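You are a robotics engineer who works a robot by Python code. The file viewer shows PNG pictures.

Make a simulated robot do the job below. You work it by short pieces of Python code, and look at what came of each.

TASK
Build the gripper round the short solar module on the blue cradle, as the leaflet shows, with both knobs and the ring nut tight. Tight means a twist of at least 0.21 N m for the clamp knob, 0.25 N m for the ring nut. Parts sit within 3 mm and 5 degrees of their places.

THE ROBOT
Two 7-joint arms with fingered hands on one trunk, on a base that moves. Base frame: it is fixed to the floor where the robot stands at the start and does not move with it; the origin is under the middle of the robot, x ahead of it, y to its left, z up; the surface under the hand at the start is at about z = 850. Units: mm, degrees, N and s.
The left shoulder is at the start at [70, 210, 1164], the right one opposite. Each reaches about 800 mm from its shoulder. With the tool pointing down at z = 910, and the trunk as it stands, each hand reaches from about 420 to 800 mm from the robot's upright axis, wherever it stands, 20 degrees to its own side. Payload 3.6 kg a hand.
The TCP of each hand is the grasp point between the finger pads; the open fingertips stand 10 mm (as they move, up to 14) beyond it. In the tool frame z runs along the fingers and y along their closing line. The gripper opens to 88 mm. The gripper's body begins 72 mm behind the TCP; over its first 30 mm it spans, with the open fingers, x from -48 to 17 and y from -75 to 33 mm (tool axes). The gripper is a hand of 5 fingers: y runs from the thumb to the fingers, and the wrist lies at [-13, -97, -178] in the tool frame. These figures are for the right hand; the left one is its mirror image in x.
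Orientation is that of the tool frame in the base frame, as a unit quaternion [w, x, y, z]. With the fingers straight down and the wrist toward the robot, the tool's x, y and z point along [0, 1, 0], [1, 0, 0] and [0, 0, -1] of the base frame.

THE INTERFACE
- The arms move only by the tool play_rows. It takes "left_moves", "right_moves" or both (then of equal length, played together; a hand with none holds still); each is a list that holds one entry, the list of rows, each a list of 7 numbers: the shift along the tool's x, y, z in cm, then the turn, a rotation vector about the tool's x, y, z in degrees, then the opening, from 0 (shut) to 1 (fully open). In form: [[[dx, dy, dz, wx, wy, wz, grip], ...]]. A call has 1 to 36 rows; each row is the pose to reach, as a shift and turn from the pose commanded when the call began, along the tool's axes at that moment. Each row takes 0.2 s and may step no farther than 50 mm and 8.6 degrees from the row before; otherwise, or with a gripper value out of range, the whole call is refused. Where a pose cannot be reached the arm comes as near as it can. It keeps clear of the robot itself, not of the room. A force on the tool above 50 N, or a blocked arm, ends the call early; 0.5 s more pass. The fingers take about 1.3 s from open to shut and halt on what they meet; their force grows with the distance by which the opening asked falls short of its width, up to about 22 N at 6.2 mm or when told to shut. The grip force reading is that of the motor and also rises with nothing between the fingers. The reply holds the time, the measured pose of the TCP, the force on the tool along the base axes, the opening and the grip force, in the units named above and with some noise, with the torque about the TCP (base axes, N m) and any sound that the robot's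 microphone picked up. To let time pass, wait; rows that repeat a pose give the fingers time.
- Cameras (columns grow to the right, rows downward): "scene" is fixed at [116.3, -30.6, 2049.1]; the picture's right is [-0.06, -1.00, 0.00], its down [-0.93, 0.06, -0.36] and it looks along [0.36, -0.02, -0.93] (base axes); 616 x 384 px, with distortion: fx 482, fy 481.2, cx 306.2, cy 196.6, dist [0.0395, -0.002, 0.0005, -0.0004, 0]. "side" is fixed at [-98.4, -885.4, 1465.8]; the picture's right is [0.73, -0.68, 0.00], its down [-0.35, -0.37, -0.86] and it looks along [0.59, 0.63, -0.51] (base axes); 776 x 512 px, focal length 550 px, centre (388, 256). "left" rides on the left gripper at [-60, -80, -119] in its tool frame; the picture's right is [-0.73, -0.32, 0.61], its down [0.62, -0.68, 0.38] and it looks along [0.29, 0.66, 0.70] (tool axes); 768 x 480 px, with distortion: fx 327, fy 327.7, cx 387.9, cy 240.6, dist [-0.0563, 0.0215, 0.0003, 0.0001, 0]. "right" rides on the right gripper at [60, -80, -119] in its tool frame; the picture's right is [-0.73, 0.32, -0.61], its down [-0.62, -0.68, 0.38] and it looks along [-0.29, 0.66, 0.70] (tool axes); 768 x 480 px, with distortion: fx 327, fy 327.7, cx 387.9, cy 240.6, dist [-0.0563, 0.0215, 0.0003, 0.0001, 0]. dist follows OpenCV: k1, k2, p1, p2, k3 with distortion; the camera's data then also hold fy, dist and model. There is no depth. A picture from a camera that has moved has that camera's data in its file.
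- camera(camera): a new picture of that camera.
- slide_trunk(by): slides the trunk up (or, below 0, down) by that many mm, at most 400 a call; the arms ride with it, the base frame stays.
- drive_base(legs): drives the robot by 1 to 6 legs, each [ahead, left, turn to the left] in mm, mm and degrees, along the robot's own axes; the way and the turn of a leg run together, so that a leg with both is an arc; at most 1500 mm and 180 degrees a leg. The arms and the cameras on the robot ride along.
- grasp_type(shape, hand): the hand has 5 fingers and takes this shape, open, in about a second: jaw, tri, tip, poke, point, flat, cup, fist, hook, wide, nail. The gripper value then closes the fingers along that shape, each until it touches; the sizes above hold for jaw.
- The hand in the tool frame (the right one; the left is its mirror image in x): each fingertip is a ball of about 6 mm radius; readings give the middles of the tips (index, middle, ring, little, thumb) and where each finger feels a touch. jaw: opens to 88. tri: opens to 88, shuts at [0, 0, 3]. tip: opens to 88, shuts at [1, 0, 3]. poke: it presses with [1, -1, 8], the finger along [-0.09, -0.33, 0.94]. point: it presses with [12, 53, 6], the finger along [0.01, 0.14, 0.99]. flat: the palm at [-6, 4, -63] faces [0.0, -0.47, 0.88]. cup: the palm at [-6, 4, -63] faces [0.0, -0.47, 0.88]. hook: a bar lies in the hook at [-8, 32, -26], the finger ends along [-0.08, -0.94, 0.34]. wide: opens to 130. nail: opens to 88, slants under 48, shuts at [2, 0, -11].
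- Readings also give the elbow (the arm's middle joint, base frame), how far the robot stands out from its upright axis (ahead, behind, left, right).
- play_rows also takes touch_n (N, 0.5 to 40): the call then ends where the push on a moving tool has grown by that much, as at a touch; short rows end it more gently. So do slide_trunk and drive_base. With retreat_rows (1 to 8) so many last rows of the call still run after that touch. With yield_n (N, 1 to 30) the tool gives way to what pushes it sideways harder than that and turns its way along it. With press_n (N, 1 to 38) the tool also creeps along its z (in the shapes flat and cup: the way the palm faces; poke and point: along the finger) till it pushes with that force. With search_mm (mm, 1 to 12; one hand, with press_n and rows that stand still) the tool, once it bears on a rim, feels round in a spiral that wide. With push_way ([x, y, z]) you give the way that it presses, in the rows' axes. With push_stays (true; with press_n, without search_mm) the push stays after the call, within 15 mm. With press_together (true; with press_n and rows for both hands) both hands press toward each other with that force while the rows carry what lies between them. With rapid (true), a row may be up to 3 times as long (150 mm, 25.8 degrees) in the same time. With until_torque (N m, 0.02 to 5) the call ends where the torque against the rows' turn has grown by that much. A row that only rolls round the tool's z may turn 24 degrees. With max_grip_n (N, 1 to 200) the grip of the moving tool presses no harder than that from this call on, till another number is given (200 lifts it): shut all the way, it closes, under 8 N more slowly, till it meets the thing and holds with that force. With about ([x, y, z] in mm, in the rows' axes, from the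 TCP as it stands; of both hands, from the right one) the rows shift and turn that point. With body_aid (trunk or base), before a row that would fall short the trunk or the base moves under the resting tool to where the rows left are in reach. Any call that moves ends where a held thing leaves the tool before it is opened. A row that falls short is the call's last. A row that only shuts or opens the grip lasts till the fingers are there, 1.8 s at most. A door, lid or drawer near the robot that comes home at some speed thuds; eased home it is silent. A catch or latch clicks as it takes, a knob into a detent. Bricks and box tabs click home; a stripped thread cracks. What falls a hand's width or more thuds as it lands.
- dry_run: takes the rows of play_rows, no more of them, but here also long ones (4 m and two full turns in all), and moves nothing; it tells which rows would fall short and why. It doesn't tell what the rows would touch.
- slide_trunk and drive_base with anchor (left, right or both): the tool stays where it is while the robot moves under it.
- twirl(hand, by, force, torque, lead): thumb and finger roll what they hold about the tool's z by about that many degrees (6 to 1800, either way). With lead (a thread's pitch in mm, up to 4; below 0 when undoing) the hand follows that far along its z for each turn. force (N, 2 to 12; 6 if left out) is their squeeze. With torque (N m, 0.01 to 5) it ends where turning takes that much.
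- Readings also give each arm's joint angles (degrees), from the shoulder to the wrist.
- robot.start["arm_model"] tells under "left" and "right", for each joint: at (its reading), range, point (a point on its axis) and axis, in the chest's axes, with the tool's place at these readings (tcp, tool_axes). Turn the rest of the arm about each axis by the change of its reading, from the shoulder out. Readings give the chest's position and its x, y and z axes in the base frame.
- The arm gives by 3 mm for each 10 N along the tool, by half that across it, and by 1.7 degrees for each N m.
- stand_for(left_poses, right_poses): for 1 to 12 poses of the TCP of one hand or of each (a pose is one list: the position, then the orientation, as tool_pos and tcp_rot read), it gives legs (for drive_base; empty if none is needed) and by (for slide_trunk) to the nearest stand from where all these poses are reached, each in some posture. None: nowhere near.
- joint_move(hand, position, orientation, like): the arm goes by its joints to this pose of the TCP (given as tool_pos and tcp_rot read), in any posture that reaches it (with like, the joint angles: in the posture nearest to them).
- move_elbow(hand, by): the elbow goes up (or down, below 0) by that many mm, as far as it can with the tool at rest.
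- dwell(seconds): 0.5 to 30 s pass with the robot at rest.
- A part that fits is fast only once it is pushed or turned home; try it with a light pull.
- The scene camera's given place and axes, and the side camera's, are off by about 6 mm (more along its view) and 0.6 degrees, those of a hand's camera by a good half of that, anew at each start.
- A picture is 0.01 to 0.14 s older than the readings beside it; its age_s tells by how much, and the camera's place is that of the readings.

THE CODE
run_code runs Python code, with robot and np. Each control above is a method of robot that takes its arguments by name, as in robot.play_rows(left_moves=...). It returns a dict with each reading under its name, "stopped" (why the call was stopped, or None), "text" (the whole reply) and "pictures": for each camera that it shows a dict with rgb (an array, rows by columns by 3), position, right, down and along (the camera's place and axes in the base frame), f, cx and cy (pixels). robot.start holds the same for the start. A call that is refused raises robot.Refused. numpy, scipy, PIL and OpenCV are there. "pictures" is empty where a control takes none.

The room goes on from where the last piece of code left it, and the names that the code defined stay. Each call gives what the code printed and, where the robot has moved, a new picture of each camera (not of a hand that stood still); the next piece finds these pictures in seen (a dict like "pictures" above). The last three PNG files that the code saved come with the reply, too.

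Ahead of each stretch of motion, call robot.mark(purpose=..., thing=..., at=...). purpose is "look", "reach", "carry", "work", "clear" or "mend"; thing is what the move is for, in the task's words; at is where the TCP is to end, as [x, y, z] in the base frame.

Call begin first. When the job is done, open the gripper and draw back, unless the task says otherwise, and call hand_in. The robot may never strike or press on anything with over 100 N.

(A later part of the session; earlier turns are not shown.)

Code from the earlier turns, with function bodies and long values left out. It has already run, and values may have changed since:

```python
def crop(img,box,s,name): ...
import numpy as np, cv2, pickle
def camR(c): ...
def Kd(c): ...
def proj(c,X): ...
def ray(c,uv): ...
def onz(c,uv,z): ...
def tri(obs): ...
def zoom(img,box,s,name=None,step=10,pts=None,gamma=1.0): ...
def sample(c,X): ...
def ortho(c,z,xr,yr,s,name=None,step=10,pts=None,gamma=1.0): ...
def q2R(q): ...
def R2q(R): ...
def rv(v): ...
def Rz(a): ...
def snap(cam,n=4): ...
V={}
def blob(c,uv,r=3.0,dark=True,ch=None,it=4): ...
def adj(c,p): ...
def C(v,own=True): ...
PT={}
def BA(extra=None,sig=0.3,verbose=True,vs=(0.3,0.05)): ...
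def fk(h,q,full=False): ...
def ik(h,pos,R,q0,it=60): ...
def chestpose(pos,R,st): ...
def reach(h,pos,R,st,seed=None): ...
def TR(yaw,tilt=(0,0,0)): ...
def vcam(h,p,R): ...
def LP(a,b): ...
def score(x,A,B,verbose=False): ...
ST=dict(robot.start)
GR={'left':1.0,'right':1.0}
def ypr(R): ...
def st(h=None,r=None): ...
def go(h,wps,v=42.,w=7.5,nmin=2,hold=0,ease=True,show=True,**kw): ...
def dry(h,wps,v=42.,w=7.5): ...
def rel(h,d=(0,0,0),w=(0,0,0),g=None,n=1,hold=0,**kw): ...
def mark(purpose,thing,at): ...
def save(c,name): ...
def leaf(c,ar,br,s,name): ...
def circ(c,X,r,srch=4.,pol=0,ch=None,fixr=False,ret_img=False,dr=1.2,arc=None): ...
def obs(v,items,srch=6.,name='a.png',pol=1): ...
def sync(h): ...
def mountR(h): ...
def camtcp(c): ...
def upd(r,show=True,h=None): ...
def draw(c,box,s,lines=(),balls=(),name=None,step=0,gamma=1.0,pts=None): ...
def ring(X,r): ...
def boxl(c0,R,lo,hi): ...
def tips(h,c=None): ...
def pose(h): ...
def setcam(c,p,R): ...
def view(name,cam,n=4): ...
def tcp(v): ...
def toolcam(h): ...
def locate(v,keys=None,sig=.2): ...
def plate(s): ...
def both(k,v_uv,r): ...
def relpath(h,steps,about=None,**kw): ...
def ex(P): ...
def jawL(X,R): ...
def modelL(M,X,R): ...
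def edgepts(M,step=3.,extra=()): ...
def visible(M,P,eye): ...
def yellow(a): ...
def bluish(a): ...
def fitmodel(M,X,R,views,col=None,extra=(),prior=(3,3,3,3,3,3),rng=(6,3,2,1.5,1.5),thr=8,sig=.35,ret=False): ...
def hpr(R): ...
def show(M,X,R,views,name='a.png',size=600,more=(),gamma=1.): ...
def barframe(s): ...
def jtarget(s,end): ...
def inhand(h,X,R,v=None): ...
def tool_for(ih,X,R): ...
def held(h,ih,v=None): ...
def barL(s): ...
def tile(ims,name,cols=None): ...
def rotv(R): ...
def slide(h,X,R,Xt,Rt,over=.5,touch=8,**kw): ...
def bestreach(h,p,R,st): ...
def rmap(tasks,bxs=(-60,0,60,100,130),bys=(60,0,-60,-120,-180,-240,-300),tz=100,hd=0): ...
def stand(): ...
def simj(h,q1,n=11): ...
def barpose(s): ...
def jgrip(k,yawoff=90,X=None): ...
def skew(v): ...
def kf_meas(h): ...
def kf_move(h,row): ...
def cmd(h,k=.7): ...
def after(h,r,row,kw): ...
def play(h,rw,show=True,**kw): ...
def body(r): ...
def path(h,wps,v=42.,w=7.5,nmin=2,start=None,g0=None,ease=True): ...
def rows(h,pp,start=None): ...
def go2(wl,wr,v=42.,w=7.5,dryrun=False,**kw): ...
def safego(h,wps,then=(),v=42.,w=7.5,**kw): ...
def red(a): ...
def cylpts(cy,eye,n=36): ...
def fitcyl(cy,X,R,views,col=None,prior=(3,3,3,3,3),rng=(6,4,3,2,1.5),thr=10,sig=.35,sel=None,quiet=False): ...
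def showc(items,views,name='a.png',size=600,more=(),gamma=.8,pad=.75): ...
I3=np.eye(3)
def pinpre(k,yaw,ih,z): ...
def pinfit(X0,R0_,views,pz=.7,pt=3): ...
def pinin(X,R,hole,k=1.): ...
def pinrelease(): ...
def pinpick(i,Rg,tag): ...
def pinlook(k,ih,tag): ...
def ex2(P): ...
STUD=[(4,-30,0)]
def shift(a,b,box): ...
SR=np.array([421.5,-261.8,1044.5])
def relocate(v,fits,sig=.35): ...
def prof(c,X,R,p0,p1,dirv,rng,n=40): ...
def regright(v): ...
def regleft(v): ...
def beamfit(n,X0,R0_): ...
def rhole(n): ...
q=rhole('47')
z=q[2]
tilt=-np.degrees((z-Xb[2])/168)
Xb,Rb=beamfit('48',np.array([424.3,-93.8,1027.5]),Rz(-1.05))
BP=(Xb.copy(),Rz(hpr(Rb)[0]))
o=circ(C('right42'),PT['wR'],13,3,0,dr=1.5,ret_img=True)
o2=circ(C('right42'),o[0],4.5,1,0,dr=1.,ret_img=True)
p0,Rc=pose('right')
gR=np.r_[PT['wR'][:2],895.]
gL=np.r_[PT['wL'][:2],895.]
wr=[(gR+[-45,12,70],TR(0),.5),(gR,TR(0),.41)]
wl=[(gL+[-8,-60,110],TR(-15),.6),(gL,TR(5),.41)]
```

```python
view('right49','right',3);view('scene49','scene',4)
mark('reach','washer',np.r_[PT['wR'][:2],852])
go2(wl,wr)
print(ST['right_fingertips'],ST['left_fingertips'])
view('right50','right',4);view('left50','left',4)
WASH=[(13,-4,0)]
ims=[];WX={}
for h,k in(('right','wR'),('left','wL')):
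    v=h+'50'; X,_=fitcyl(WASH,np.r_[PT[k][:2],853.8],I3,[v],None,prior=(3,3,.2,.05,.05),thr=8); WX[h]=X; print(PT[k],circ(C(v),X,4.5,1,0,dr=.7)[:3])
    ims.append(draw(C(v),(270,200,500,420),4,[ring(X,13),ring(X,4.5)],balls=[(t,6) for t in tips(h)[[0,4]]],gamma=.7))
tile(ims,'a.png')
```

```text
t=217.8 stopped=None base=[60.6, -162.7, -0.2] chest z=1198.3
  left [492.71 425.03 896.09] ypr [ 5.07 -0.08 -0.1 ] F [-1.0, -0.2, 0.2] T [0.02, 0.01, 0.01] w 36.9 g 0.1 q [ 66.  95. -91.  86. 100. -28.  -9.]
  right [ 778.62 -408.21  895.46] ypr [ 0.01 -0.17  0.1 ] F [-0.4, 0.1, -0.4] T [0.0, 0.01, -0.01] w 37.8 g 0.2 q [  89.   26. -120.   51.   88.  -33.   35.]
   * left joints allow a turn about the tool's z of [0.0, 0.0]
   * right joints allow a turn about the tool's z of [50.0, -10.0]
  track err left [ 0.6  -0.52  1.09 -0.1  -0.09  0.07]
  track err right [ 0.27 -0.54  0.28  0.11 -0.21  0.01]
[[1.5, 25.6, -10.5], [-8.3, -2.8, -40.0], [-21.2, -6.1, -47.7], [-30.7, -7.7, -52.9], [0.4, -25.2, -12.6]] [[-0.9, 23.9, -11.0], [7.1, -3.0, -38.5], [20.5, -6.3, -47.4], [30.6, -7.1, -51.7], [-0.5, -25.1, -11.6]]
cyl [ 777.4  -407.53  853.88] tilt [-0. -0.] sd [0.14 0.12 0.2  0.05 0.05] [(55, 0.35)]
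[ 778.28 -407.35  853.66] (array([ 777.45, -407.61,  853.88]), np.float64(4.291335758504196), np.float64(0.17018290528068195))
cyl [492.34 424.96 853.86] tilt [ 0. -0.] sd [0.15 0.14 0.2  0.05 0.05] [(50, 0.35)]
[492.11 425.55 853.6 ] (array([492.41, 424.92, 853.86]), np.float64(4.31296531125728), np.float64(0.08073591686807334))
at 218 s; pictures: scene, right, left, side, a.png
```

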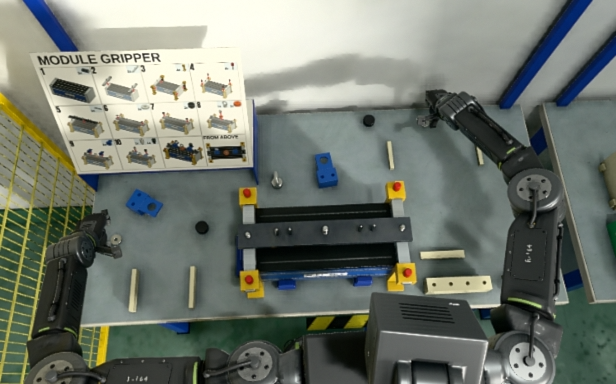

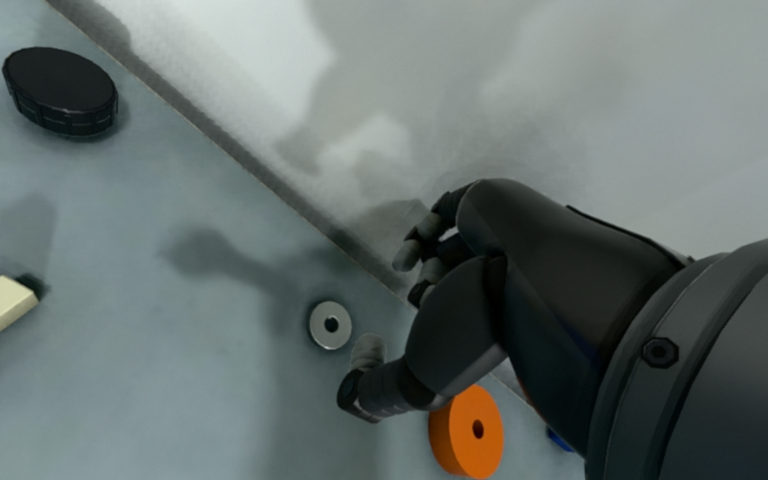

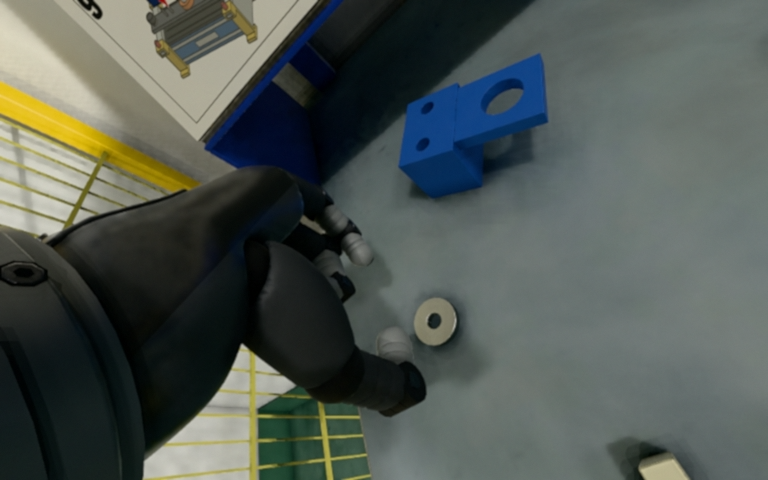

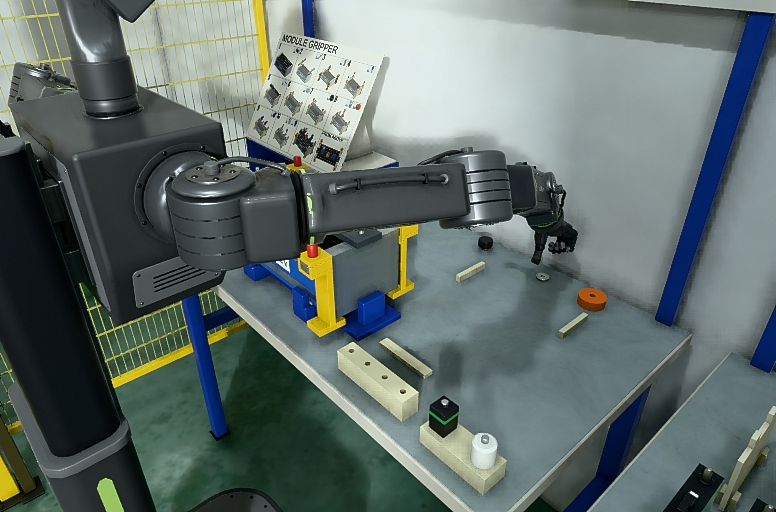

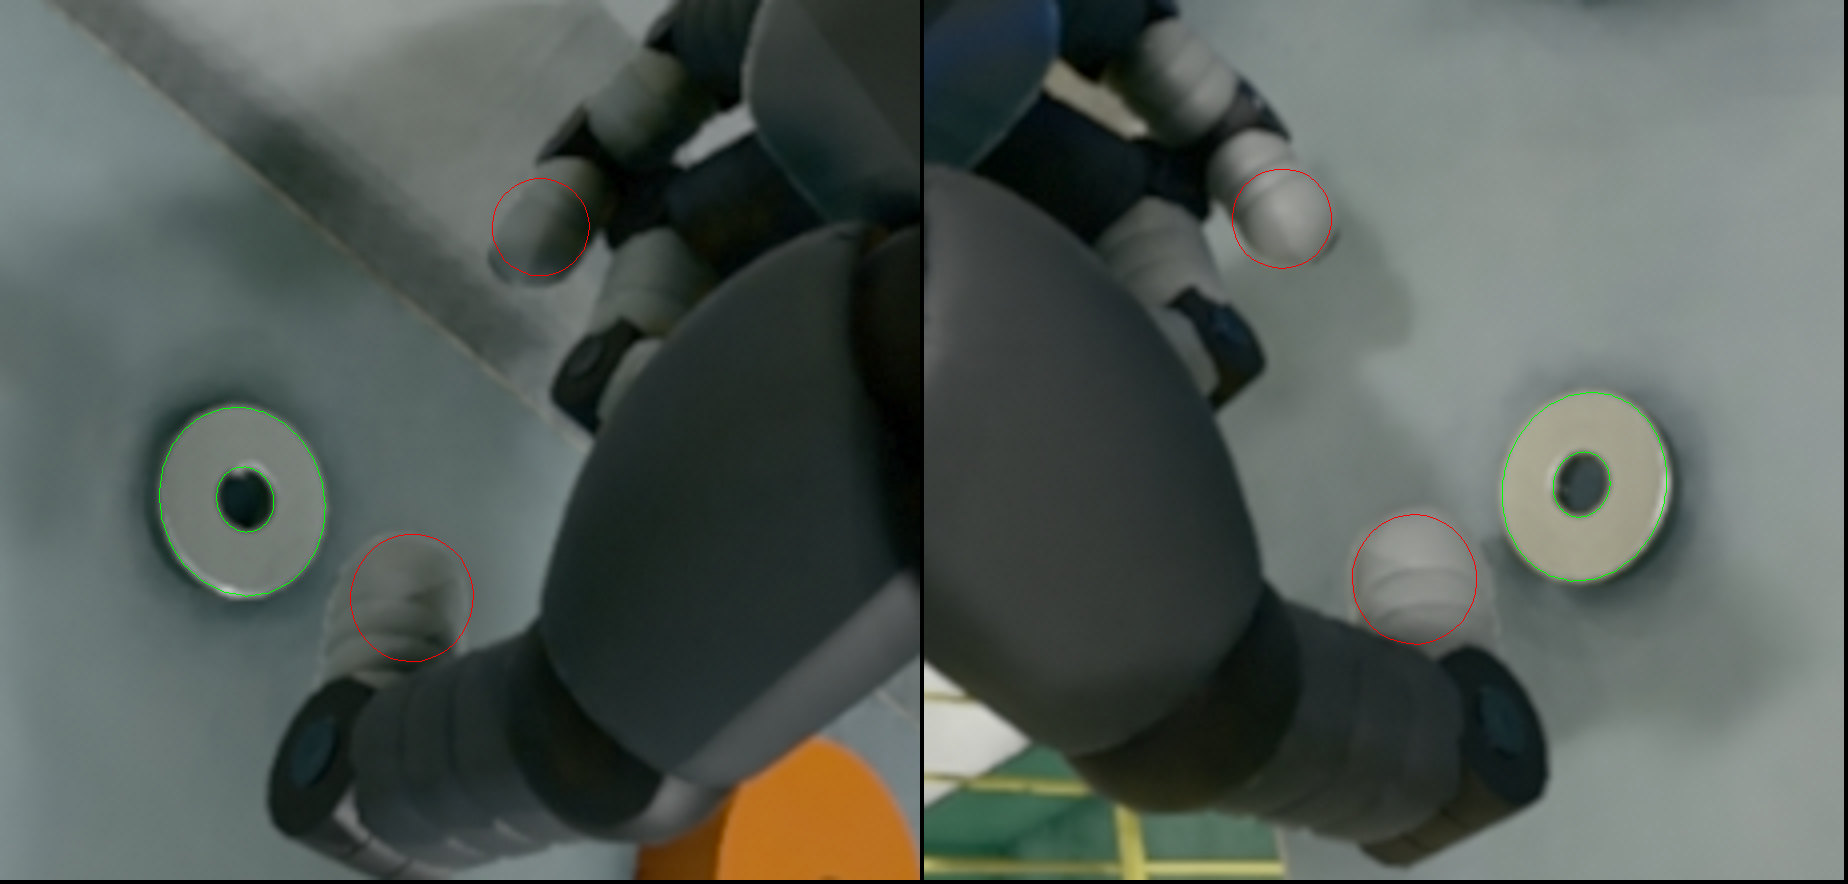

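```python
import inspect
s=open('lib.py').read()
import re
for fn in ['relpath','kf_meas','kf_move','cmd','after','body','inhand','held','tool_for','tips','TR','relocate','tcp','snap','draw','go','rel','play','stand','bestreach']:
    ms=[m.start() for m in re.finditer(r'\ndef '+fn+r'\(',s)]
    if not ms: print('--',fn,'not in lib'); continue
    a=ms[-1]; b=re.search(r'\n(?=[^\s])',s[a+5:]); print(s[a+1:a+5+b.start()])
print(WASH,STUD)
```

```text
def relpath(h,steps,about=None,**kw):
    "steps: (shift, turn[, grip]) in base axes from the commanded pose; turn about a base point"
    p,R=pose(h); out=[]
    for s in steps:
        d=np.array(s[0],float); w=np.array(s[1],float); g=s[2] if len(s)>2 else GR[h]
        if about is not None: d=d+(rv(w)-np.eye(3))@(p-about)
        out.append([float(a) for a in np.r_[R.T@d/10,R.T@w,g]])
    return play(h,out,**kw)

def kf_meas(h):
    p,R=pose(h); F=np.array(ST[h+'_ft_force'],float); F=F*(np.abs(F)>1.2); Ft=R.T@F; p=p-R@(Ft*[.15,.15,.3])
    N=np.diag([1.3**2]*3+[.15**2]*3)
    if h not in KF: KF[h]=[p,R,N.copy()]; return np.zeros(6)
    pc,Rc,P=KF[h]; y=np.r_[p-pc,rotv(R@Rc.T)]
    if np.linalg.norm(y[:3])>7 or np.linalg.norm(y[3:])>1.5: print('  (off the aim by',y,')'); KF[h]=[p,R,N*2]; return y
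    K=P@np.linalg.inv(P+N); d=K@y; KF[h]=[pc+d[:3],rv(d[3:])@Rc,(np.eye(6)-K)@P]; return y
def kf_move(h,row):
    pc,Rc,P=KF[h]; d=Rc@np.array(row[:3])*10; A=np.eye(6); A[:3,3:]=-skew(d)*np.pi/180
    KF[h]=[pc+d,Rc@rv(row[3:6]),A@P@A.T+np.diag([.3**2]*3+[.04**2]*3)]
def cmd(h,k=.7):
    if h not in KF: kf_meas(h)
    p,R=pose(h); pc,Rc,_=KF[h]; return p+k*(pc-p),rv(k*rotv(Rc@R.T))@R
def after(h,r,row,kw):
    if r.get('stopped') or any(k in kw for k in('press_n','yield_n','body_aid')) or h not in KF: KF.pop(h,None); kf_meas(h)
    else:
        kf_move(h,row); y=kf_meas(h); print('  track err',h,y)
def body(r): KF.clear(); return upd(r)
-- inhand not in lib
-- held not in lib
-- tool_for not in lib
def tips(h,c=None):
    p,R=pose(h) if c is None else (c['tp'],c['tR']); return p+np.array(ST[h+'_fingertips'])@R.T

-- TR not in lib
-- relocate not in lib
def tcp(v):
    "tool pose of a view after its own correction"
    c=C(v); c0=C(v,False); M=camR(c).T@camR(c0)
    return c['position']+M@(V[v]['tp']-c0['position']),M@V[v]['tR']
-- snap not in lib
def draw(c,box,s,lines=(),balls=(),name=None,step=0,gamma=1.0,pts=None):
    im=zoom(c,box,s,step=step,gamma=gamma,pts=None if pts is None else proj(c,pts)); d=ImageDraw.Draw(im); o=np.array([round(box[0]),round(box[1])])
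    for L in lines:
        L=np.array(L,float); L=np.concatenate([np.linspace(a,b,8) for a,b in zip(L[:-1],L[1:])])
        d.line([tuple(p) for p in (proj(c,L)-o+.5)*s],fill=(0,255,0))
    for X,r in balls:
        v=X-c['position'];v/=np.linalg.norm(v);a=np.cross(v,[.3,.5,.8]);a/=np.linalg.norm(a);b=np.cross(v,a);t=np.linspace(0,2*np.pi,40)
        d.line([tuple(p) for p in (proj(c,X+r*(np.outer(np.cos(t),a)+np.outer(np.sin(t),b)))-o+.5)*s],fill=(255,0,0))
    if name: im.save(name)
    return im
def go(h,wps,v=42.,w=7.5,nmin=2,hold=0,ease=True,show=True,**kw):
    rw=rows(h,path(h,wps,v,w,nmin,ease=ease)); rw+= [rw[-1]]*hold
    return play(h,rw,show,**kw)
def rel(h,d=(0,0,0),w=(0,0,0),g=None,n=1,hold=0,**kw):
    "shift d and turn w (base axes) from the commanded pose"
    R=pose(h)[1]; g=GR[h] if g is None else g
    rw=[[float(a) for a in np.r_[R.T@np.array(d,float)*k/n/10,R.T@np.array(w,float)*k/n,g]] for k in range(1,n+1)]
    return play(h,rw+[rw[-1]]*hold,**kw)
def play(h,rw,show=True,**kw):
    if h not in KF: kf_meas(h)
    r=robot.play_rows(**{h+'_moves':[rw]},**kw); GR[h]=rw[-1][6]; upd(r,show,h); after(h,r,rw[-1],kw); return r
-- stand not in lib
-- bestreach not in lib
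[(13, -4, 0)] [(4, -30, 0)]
at 218 s; pictures: none, as the robot has not moved
```

```python
for cam in ['left','right','scene','side']: view(cam+'51',cam,4)
tile([zoom(V['left51'],(0,0,768,480),1.2,step=0),zoom(V['right51'],(0,0,768,480),1.2,step=0)],'a.png')
tile([zoom(V['scene51'],(0,0,616,384),1.5,step=0),zoom(V['side51'],(0,0,776,512),1.2,step=0)],'b.png')
```

```text
at 218 s; pictures: a.png, b.png
```

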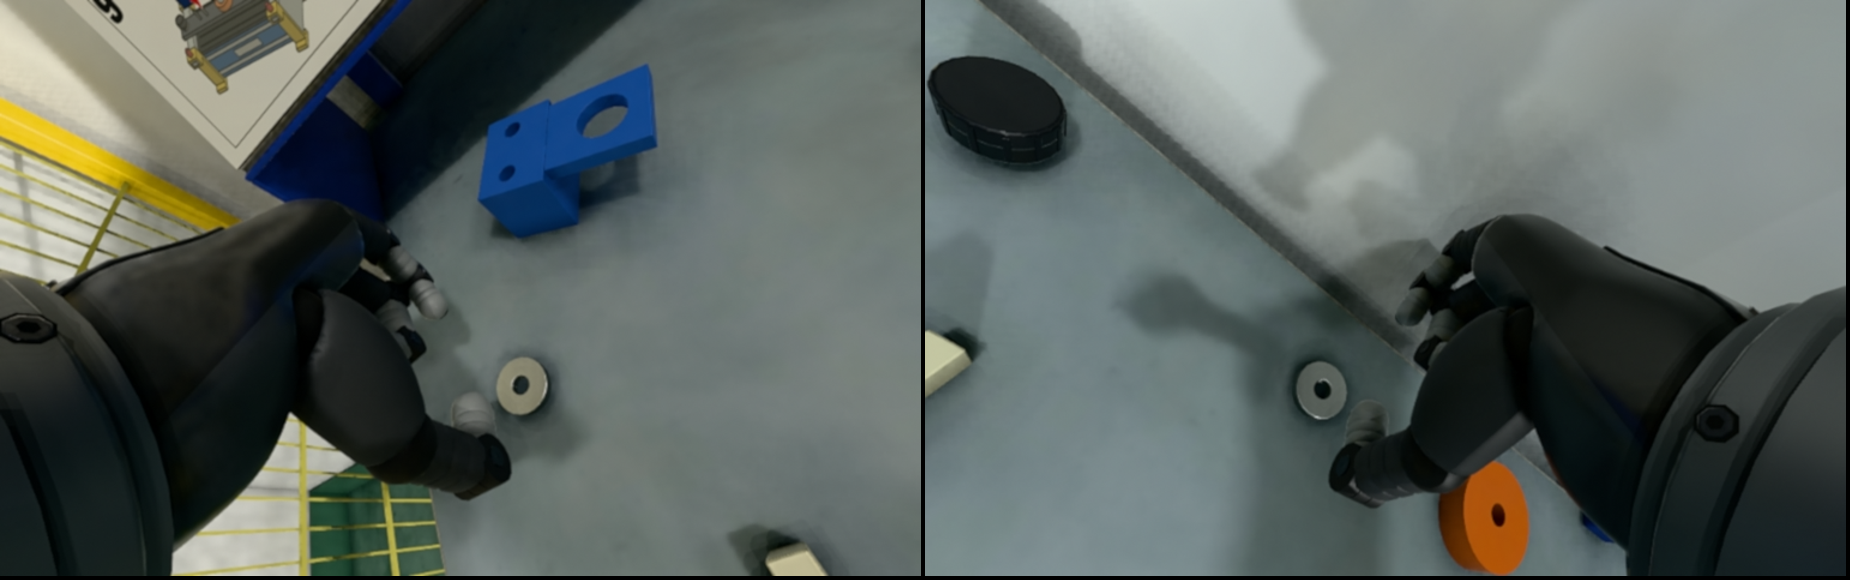

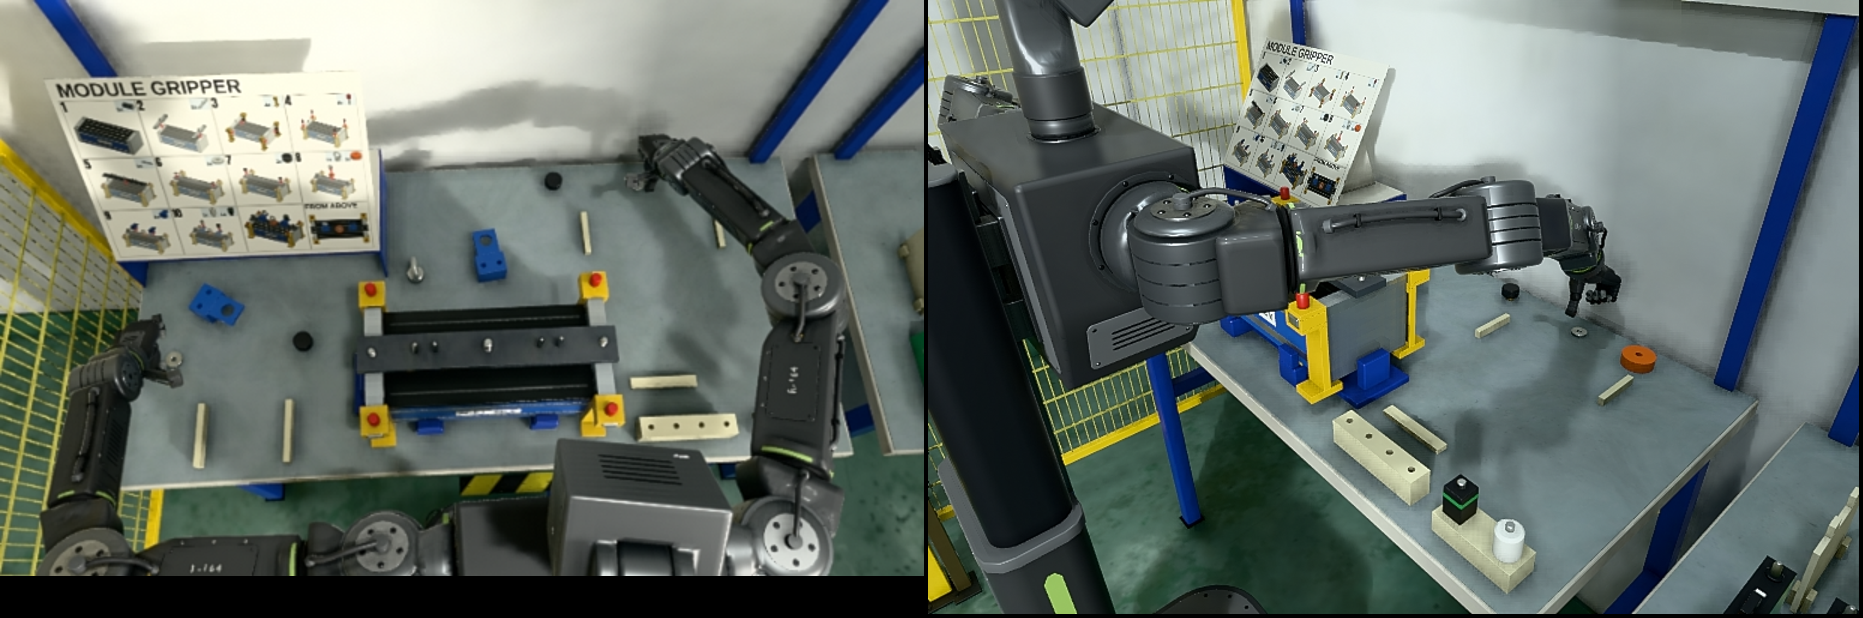

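```python
W={}
for h in ['left','right']:
    X,R=fitcyl(WASH,WX[h],I3,[h+'51'],prior=(3,3,.2,.3,.3))
    p,Rt=tcp(h+'51'); W[h]=X; print(h,X-p)
tg={}
for h in ['left','right']:
    p,R=pose(h); t=np.array(ST[h+'_fingertips']); m=(t[0]+t[4])/2; m[2]=0
    tg[h]=np.r_[(W[h]-R@m)[:2],853.]; print(h,tg[h],tg[h]-p)
mark('reach','washers',tg['right'])
dl=tg['left']-pose('left')[0]; dr=tg['right']-pose('right')[0]
def two(sl,sr,**kw):
    "steps for both hands: lists of (shift,turn[,grip]) in base axes"
    out={}
    for h,S in(('left',sl),('right',sr)):
        p,R=pose(h); out[h]=[[float(a) for a in np.r_[R.T@np.array(s[0],float)/10,R.T@np.array(s[1],float),s[2] if len(s)>2 else GR[h]]] for s in S]
    r=robot.play_rows(left_moves=[out['left']],right_moves=[out['right']],**kw)
    for h in out: GR[h]=out[h][-1][6]
    upd(r)
    for h in out: after(h,r,out[h][-1],kw)
    return r
Z=(0,0,0)
fr=[.3,.7,.92,1.]
two([(dl*[1,1,f],Z) for f in fr],[(dr*[1,1,f],Z) for f in fr])
for h in ['left','right']:
    view(h+'52',h,3); X,R=fitcyl(WASH,W[h],I3,[h+'52'],prior=(3,3,.3,.3,.3)); p,Rt=tcp(h+'52'); print(h,'washer in tool',Rt.T@(X-p),ST[h+'_fingertips'][0],ST[h+'_fingertips'][4]); W[h]=X
tile(showc([(WASH,W['left'],I3)],['left52'],None,pad=1.6)+showc([(WASH,W['right'],I3)],['right52'],None,pad=1.6),'a.png')
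```

```text
cyl [492.32 424.94 853.91] tilt [ 0.1  -0.12] sd [0.15 0.14 0.2  0.29 0.29] [(50, 0.31)]
left [ -0.39  -0.09 -42.18]
cyl [ 777.35 -407.5   853.95] tilt [-0.06 -0.12] sd [0.14 0.12 0.2  0.29 0.29] [(55, 0.32)]
right [ -1.26   0.71 -41.5 ]
left [492.86 425.69 853.  ] [  0.15   0.66 -43.09]
right [ 777.15 -408.45  853.  ] [ -1.46  -0.24 -42.46]
t=219.1 stopped=None base=[60.6, -162.7, -0.2] chest z=1198.3
  left [491.58 426.55 852.71] ypr [ 5.05 -0.08 -0.08] F [0.2, -0.7, -0.6] T [-0.02, 0.01, 0.01] w 36.9 g 0.0 q [ 62.  91. -94.  81. 106. -21. -14.]
  right [ 776.04 -409.25  852.1 ] ypr [-0.05 -0.13  0.01] F [-0.1, 0.0, 0.2] T [0.02, 0.04, 0.02] w 37.8 g 0.1 q [  84.   24. -119.   46.   87.  -30.   34.]
   * left joints allow a turn about the tool's z of [0.0, 0.0]
   * right joints allow a turn about the tool's z of [50.0, 0.0]
  track err left [-0.97  0.6   0.3  -0.03 -0.03  0.02]
  track err right [-0.85 -1.19 -0.78 -0.   -0.11 -0.06]
cyl [492.18 424.9  854.02] tilt [ 0.13 -0.05] sd [0.19 0.18 0.29 0.29 0.29] [(54, 0.32)]
left washer in tool [-1.69  0.45 -1.3 ] [-0.9, 23.9, -11.0] [-0.5, -25.1, -11.6]
cyl [ 777.12 -408.02  854.04] tilt [-0.02 -0.15] sd [0.2  0.17 0.27 0.29 0.28] [(53, 0.23)]
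right washer in tool [ 1.23  1.08 -1.94] [1.5, 25.6, -10.5] [0.4, -25.2, -12.6]
at 219 s; pictures: scene, right, left, side, a.png
```

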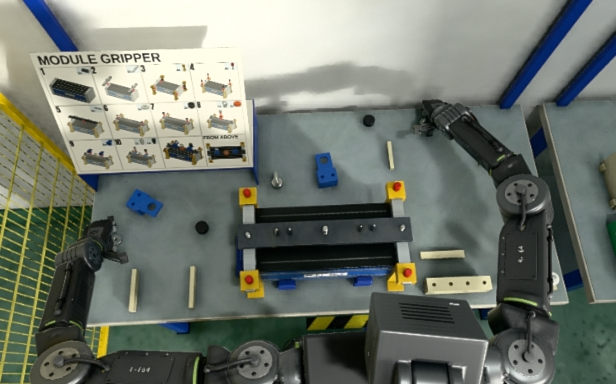

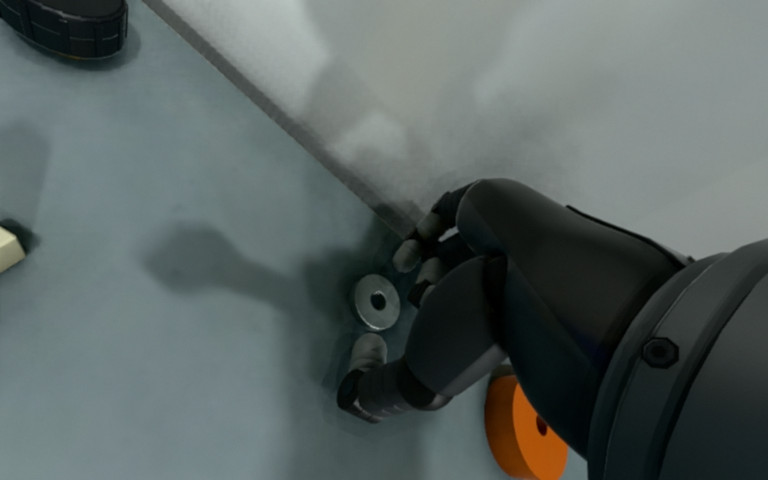

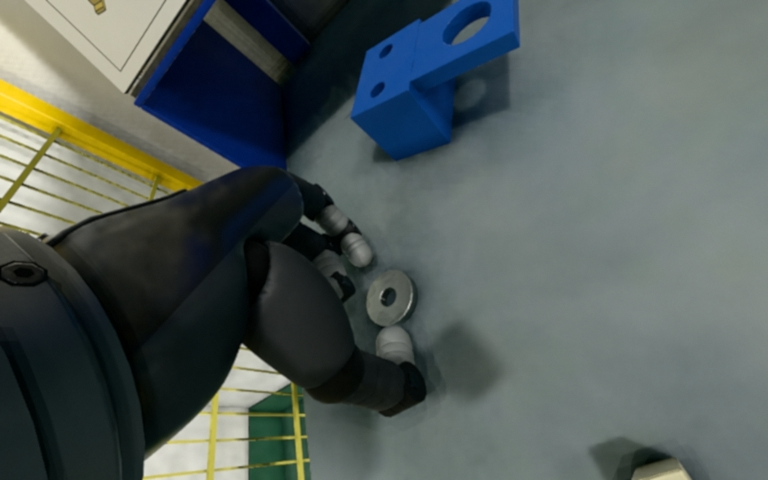

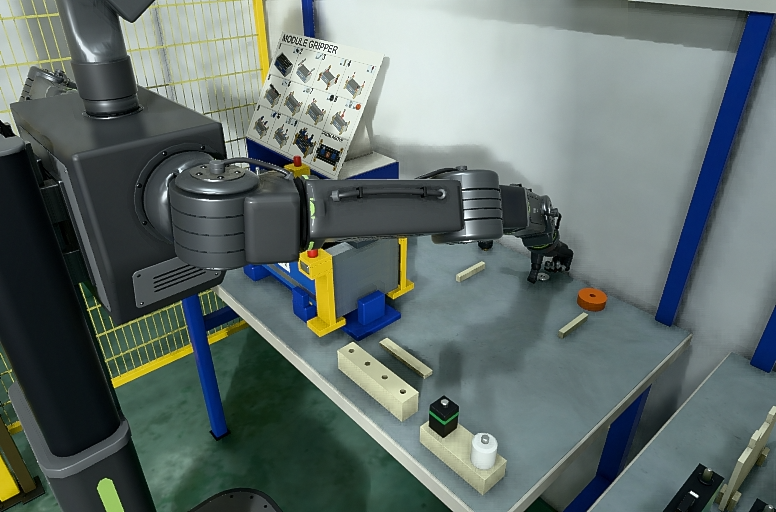

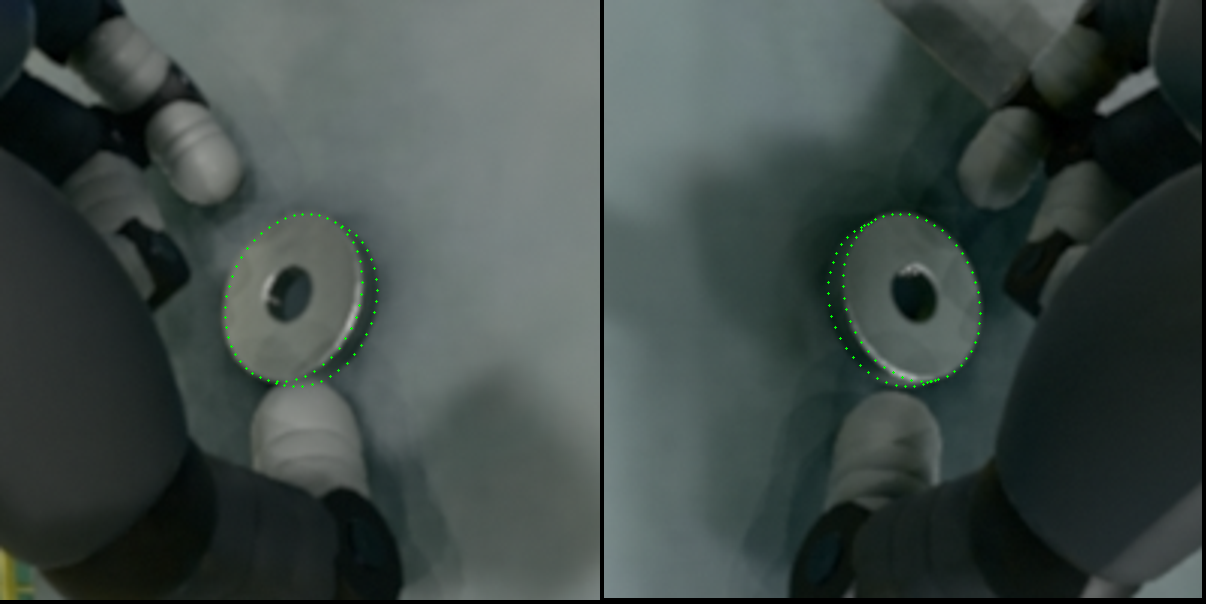

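```python
dl=pose('left')[1]@np.array([-.6,.9,0]); dr=pose('right')[1]@np.array([0,.8,0])
mark('reach','washers',pose('right')[0]+dr-[0,0,7])
r=two([(dl,Z)]*3,[(dr,Z)]*3,press_n=3)
print(r['text'])
```

```text
t=220.2 stopped=None base=[60.6, -162.7, -0.2] chest z=1198.3
  left [491.17 425.45 849.11] ypr [ 5.03  0.01 -0.1 ] F [0.5, 0.0, -0.2] T [-0.03, 0.0, 0.01] w 36.9 g 0.1 q [ 61.  90. -95.  81. 106. -21. -14.]
  right [ 776.96 -407.74  848.44] ypr [ 0.   -0.13  0.03] F [-0.3, 0.5, 0.3] T [-0.05, 0.0, 0.02] w 37.8 g 0.1 q [  83.   24. -118.   44.   87.  -29.   33.]
   * left_mean force [-0.03, -0.1, 0.31]
   * right_mean force [0.35, 0.28, 0.14]
   * left joints allow a turn about the tool's z of [0.0, 0.0]
   * right joints allow a turn about the tool's z of [50.0, 0.0]
clock: 220.2
left_tool_pos: [491.1, 425.7, 849.1]
left_tcp_rot: [0.001, 0.675, 0.737, 0.0]
left_ft_force: [0.5, 0.0, -0.2]
left_mean force: [-0.03, -0.1, 0.31]
left_wrist_torque: [-0.03, 0.0, 0.01]
left_width: 36.9
left_grasp_force: 0.1
left_shape: nail
left_fingertips: [[-0.9, 23.9, -11.0], [7.1, -3.0, -38.5], [20.5, -6.3, -47.4], [30.6, -7.1, -51.7], [-0.5, -25.1, -11.6]]
left_joint angles: [61.4, 90.3, -94.6, 81.0, 106.4, -20.6, -14.4]
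left_elbow: [154.2, 349.1, 1183.7]
right_tool_pos: [777.1, -407.5, 847.7]
right_tcp_rot: [0.001, 0.707, 0.707, 0.001]
right_ft_force: [-0.3, 0.5, 0.3]
right_mean force: [0.35, 0.28, 0.14]
right_wrist_torque: [-0.05, 0.0, 0.02]
right_width: 37.8
right_grasp_force: 0.1
right_shape: nail
right_fingertips: [[1.5, 25.6, -10.5], [-8.3, -2.8, -40.0], [-21.2, -6.1, -47.7], [-30.7, -7.7, -52.9], [0.4, -25.2, -12.6]]
right_joint angles: [82.8, 23.8, -118.5, 44.4, 87.2, -29.4, 33.4]
right_elbow: [414.2, -478.0, 1147.0]
left joints allow a turn about the tool's z of: [0.0, 0.0]
right joints allow a turn about the tool's z of: [50.0, 0.0]
trunk travel left (down, up): [-736.0, 204.0]
robot x, y, heading: [60.6, -162.7, -0.2]
stands out: [775.0, 267.0, 645.0, 381.0]
chest position: [63.1, -163.0, 1198.3]
chest axes: [[1.0, -0.0033, -0.0028], [0.0033, 1.0, -0.0012], [0.0028, 0.0012, 1.0]]
at 220 s; pictures: scene, right, left, side
```

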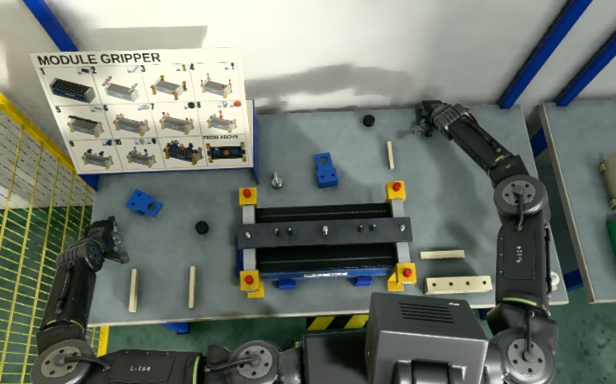

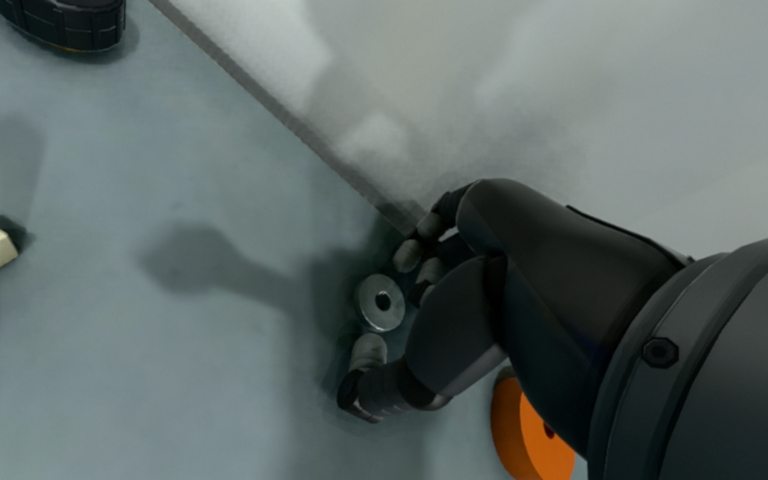

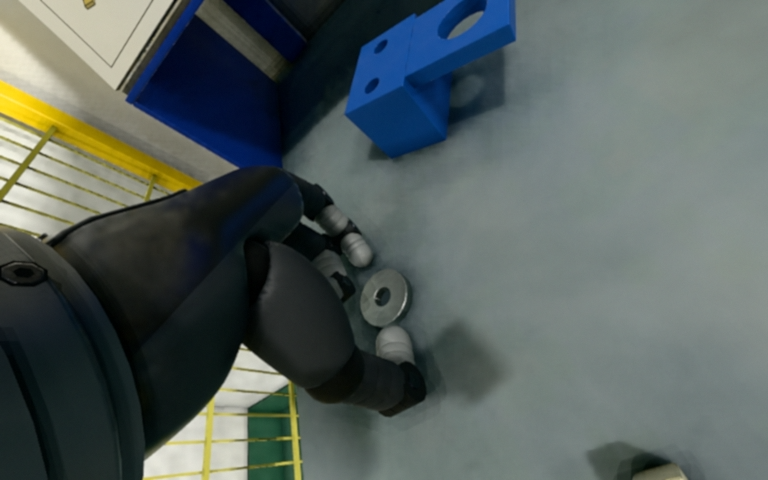

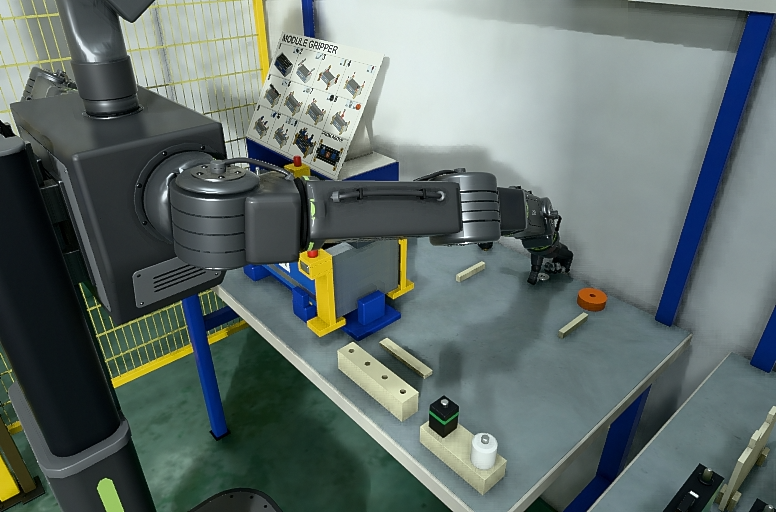

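```python
r=two([(Z,Z)]*7,[(Z,Z)]*7,press_n=3)
for h in ['left','right']:
    view(h+'53',h,3); X,R=fitcyl(WASH,W[h],I3,[h+'53'],prior=(3,3,.3,.3,.3)); p,Rt=tcp(h+'53'); print(h,'washer in tool',Rt.T@(X-p),ST[h+'_fingertips'][0],ST[h+'_fingertips'][4]); W[h]=X
print([l for l in r['text'].split('\n') if 'touch' in l or 'press' in l])
tile(showc([(WASH,W['left'],I3)],['left53'],None,pad=1.8)+showc([(WASH,W['right'],I3)],['right53'],None,pad=1.8),'a.png')
```

```text
t=221.8 stopped=None base=[60.6, -162.7, -0.2] chest z=1197.5
  left [492.17 426.14 845.31] ypr [ 5.03 -0.21 -0.14] F [0.0, 1.1, 3.9] T [0.0, -0.09, 0.01] w 37.0 g 0.0 q [ 61.  90. -95.  80. 107. -20. -15.]
  right [ 777.46 -408.69  846.69] ypr [ 0.02 -0.44  0.08] F [1.0, 0.0, 3.5] T [-0.03, -0.07, 0.01] w 37.5 g 0.1 q [  82.   24. -118.   44.   87.  -29.   33.]
   * left_mean force [0.2, 0.37, 1.07]
   * left_touch [[-3.6, 20.6, -4.7], None, None, None, None]
   * right_mean force [0.66, -0.04, 1.82]
   * right_touch [[4.8, 22.1, -3.5], None, None, None, None]
   * left joints allow a turn about the tool's z of [0.0, 0.0]
   * right joints allow a turn about the tool's z of [50.0, 0.0]
cyl [492.07 425.2  854.22] tilt [ 0.14 -0.1 ] sd [0.19 0.2  0.29 0.29 0.29] [(52, 0.35)]
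left washer in tool [-0.95 -0.14 -8.91] [-0.9, 23.9, -11.0] [-0.5, -25.1, -11.6]
cyl [ 778.   -407.93  854.25] tilt [-0.06 -0.18] sd [0.22 0.2  0.28 0.29 0.29] [(50, 0.33)]
right washer in tool [ 0.76  0.6  -7.56] [0.5, 23.7, -11.3] [0.4, -25.2, -12.6]
['left_touch: [[-3.6, 20.6, -4.7], -, -, -, -]', 'right_touch: [[4.8, 22.1, -3.5], -, -, -, -]']
at 222 s; pictures: scene, left, side, a.png
```

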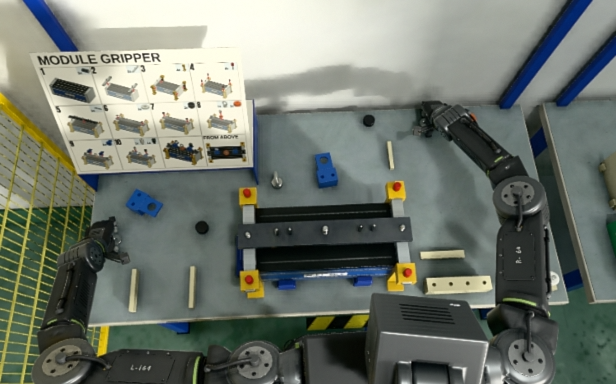

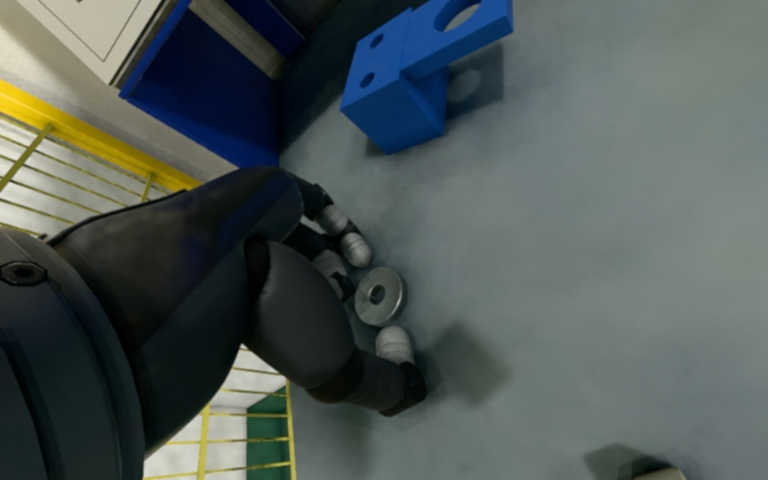

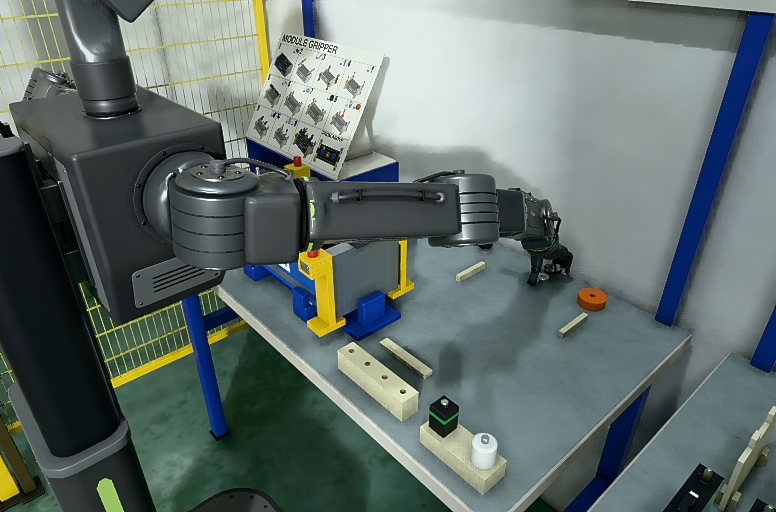

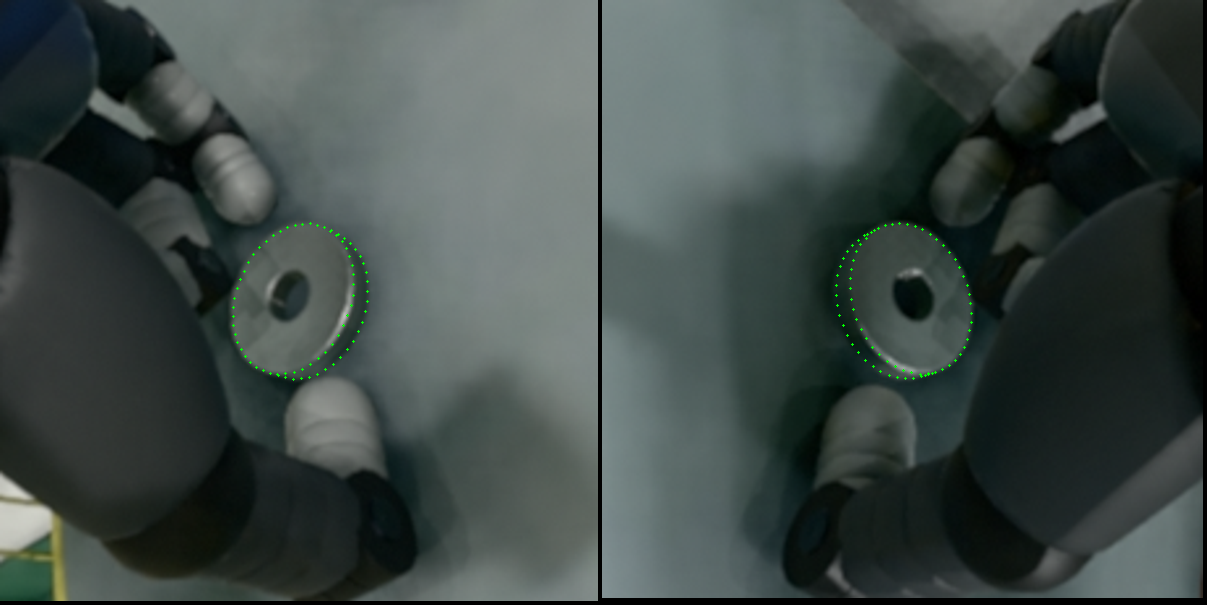

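```python
r=two([(Z,Z,0.)]*5,[(Z,Z,0.)]*5,press_n=3,max_grip_n=5)
for h in ['left','right']:
    view(h+'54',h,3); X,R=fitcyl(WASH,W[h],I3,[h+'54'],prior=(3,3,.6,3,3)); p,Rt=tcp(h+'54'); print(h,'washer in tool',Rt.T@(X-p),ST[h+'_fingertips'][0],ST[h+'_fingertips'][4]); W[h]=X; W[h+'R']=R
tile(showc([(WASH,W['left'],W['leftR'])],['left54'],None,pad=1.8)+showc([(WASH,W['right'],W['rightR'])],['right54'],None,pad=1.8),'a.png')
```

```text
t=223.7 stopped=None base=[60.6, -162.7, -0.2] chest z=1197.4
  left [492.32 425.07 845.22] ypr [ 5.07 -0.07 -0.07] F [0.9, -0.1, 1.6] T [0.01, 0.01, -0.01] w 20.0 g 4.9 q [ 61.  90. -95.  80. 107. -20. -15.]
  right [ 776.83 -408.87  846.1 ] ypr [-0.03 -0.27  0.05] F [-0.4, 0.4, 3.4] T [-0.02, -0.04, 0.01] w 19.2 g 4.9 q [  82.   24. -118.   44.   87.  -29.   33.]
   * left_mean force [0.37, -0.06, 2.73]
   * left_touch [[-0.9, 12.5, -7.3], None, None, None, [0.2, -13.0, -8.5]]
   * right_mean force [-0.02, -0.13, 3.54]
   * right_touch [[1.1, 10.9, -7.1], None, None, None, [1.0, -14.1, -8.2]]
   * left joints allow a turn about the tool's z of [0.0, 0.0]
   * right joints allow a turn about the tool's z of [50.0, 0.0]
cyl [491.25 423.72 854.25] tilt [ 1.3  -0.64] sd [0.35 0.34 0.53 0.99 1.21] [(47, 0.22)]
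left washer in tool [-1.26 -1.17 -9.02] [-2.5, 14.6, -11.1] [-2.7, -18.3, -11.3]
cyl [ 774.8  -406.74  854.27] tilt [-0.28 -0.25] sd [0.37 0.29 0.49 1.35 1.33] [(38, 0.18)]
right washer in tool [ 2.14 -1.98 -8.18] [1.1, 14.6, -10.6] [3.0, -18.4, -11.4]
at 224 s; pictures: scene, right, left, side, a.png
```

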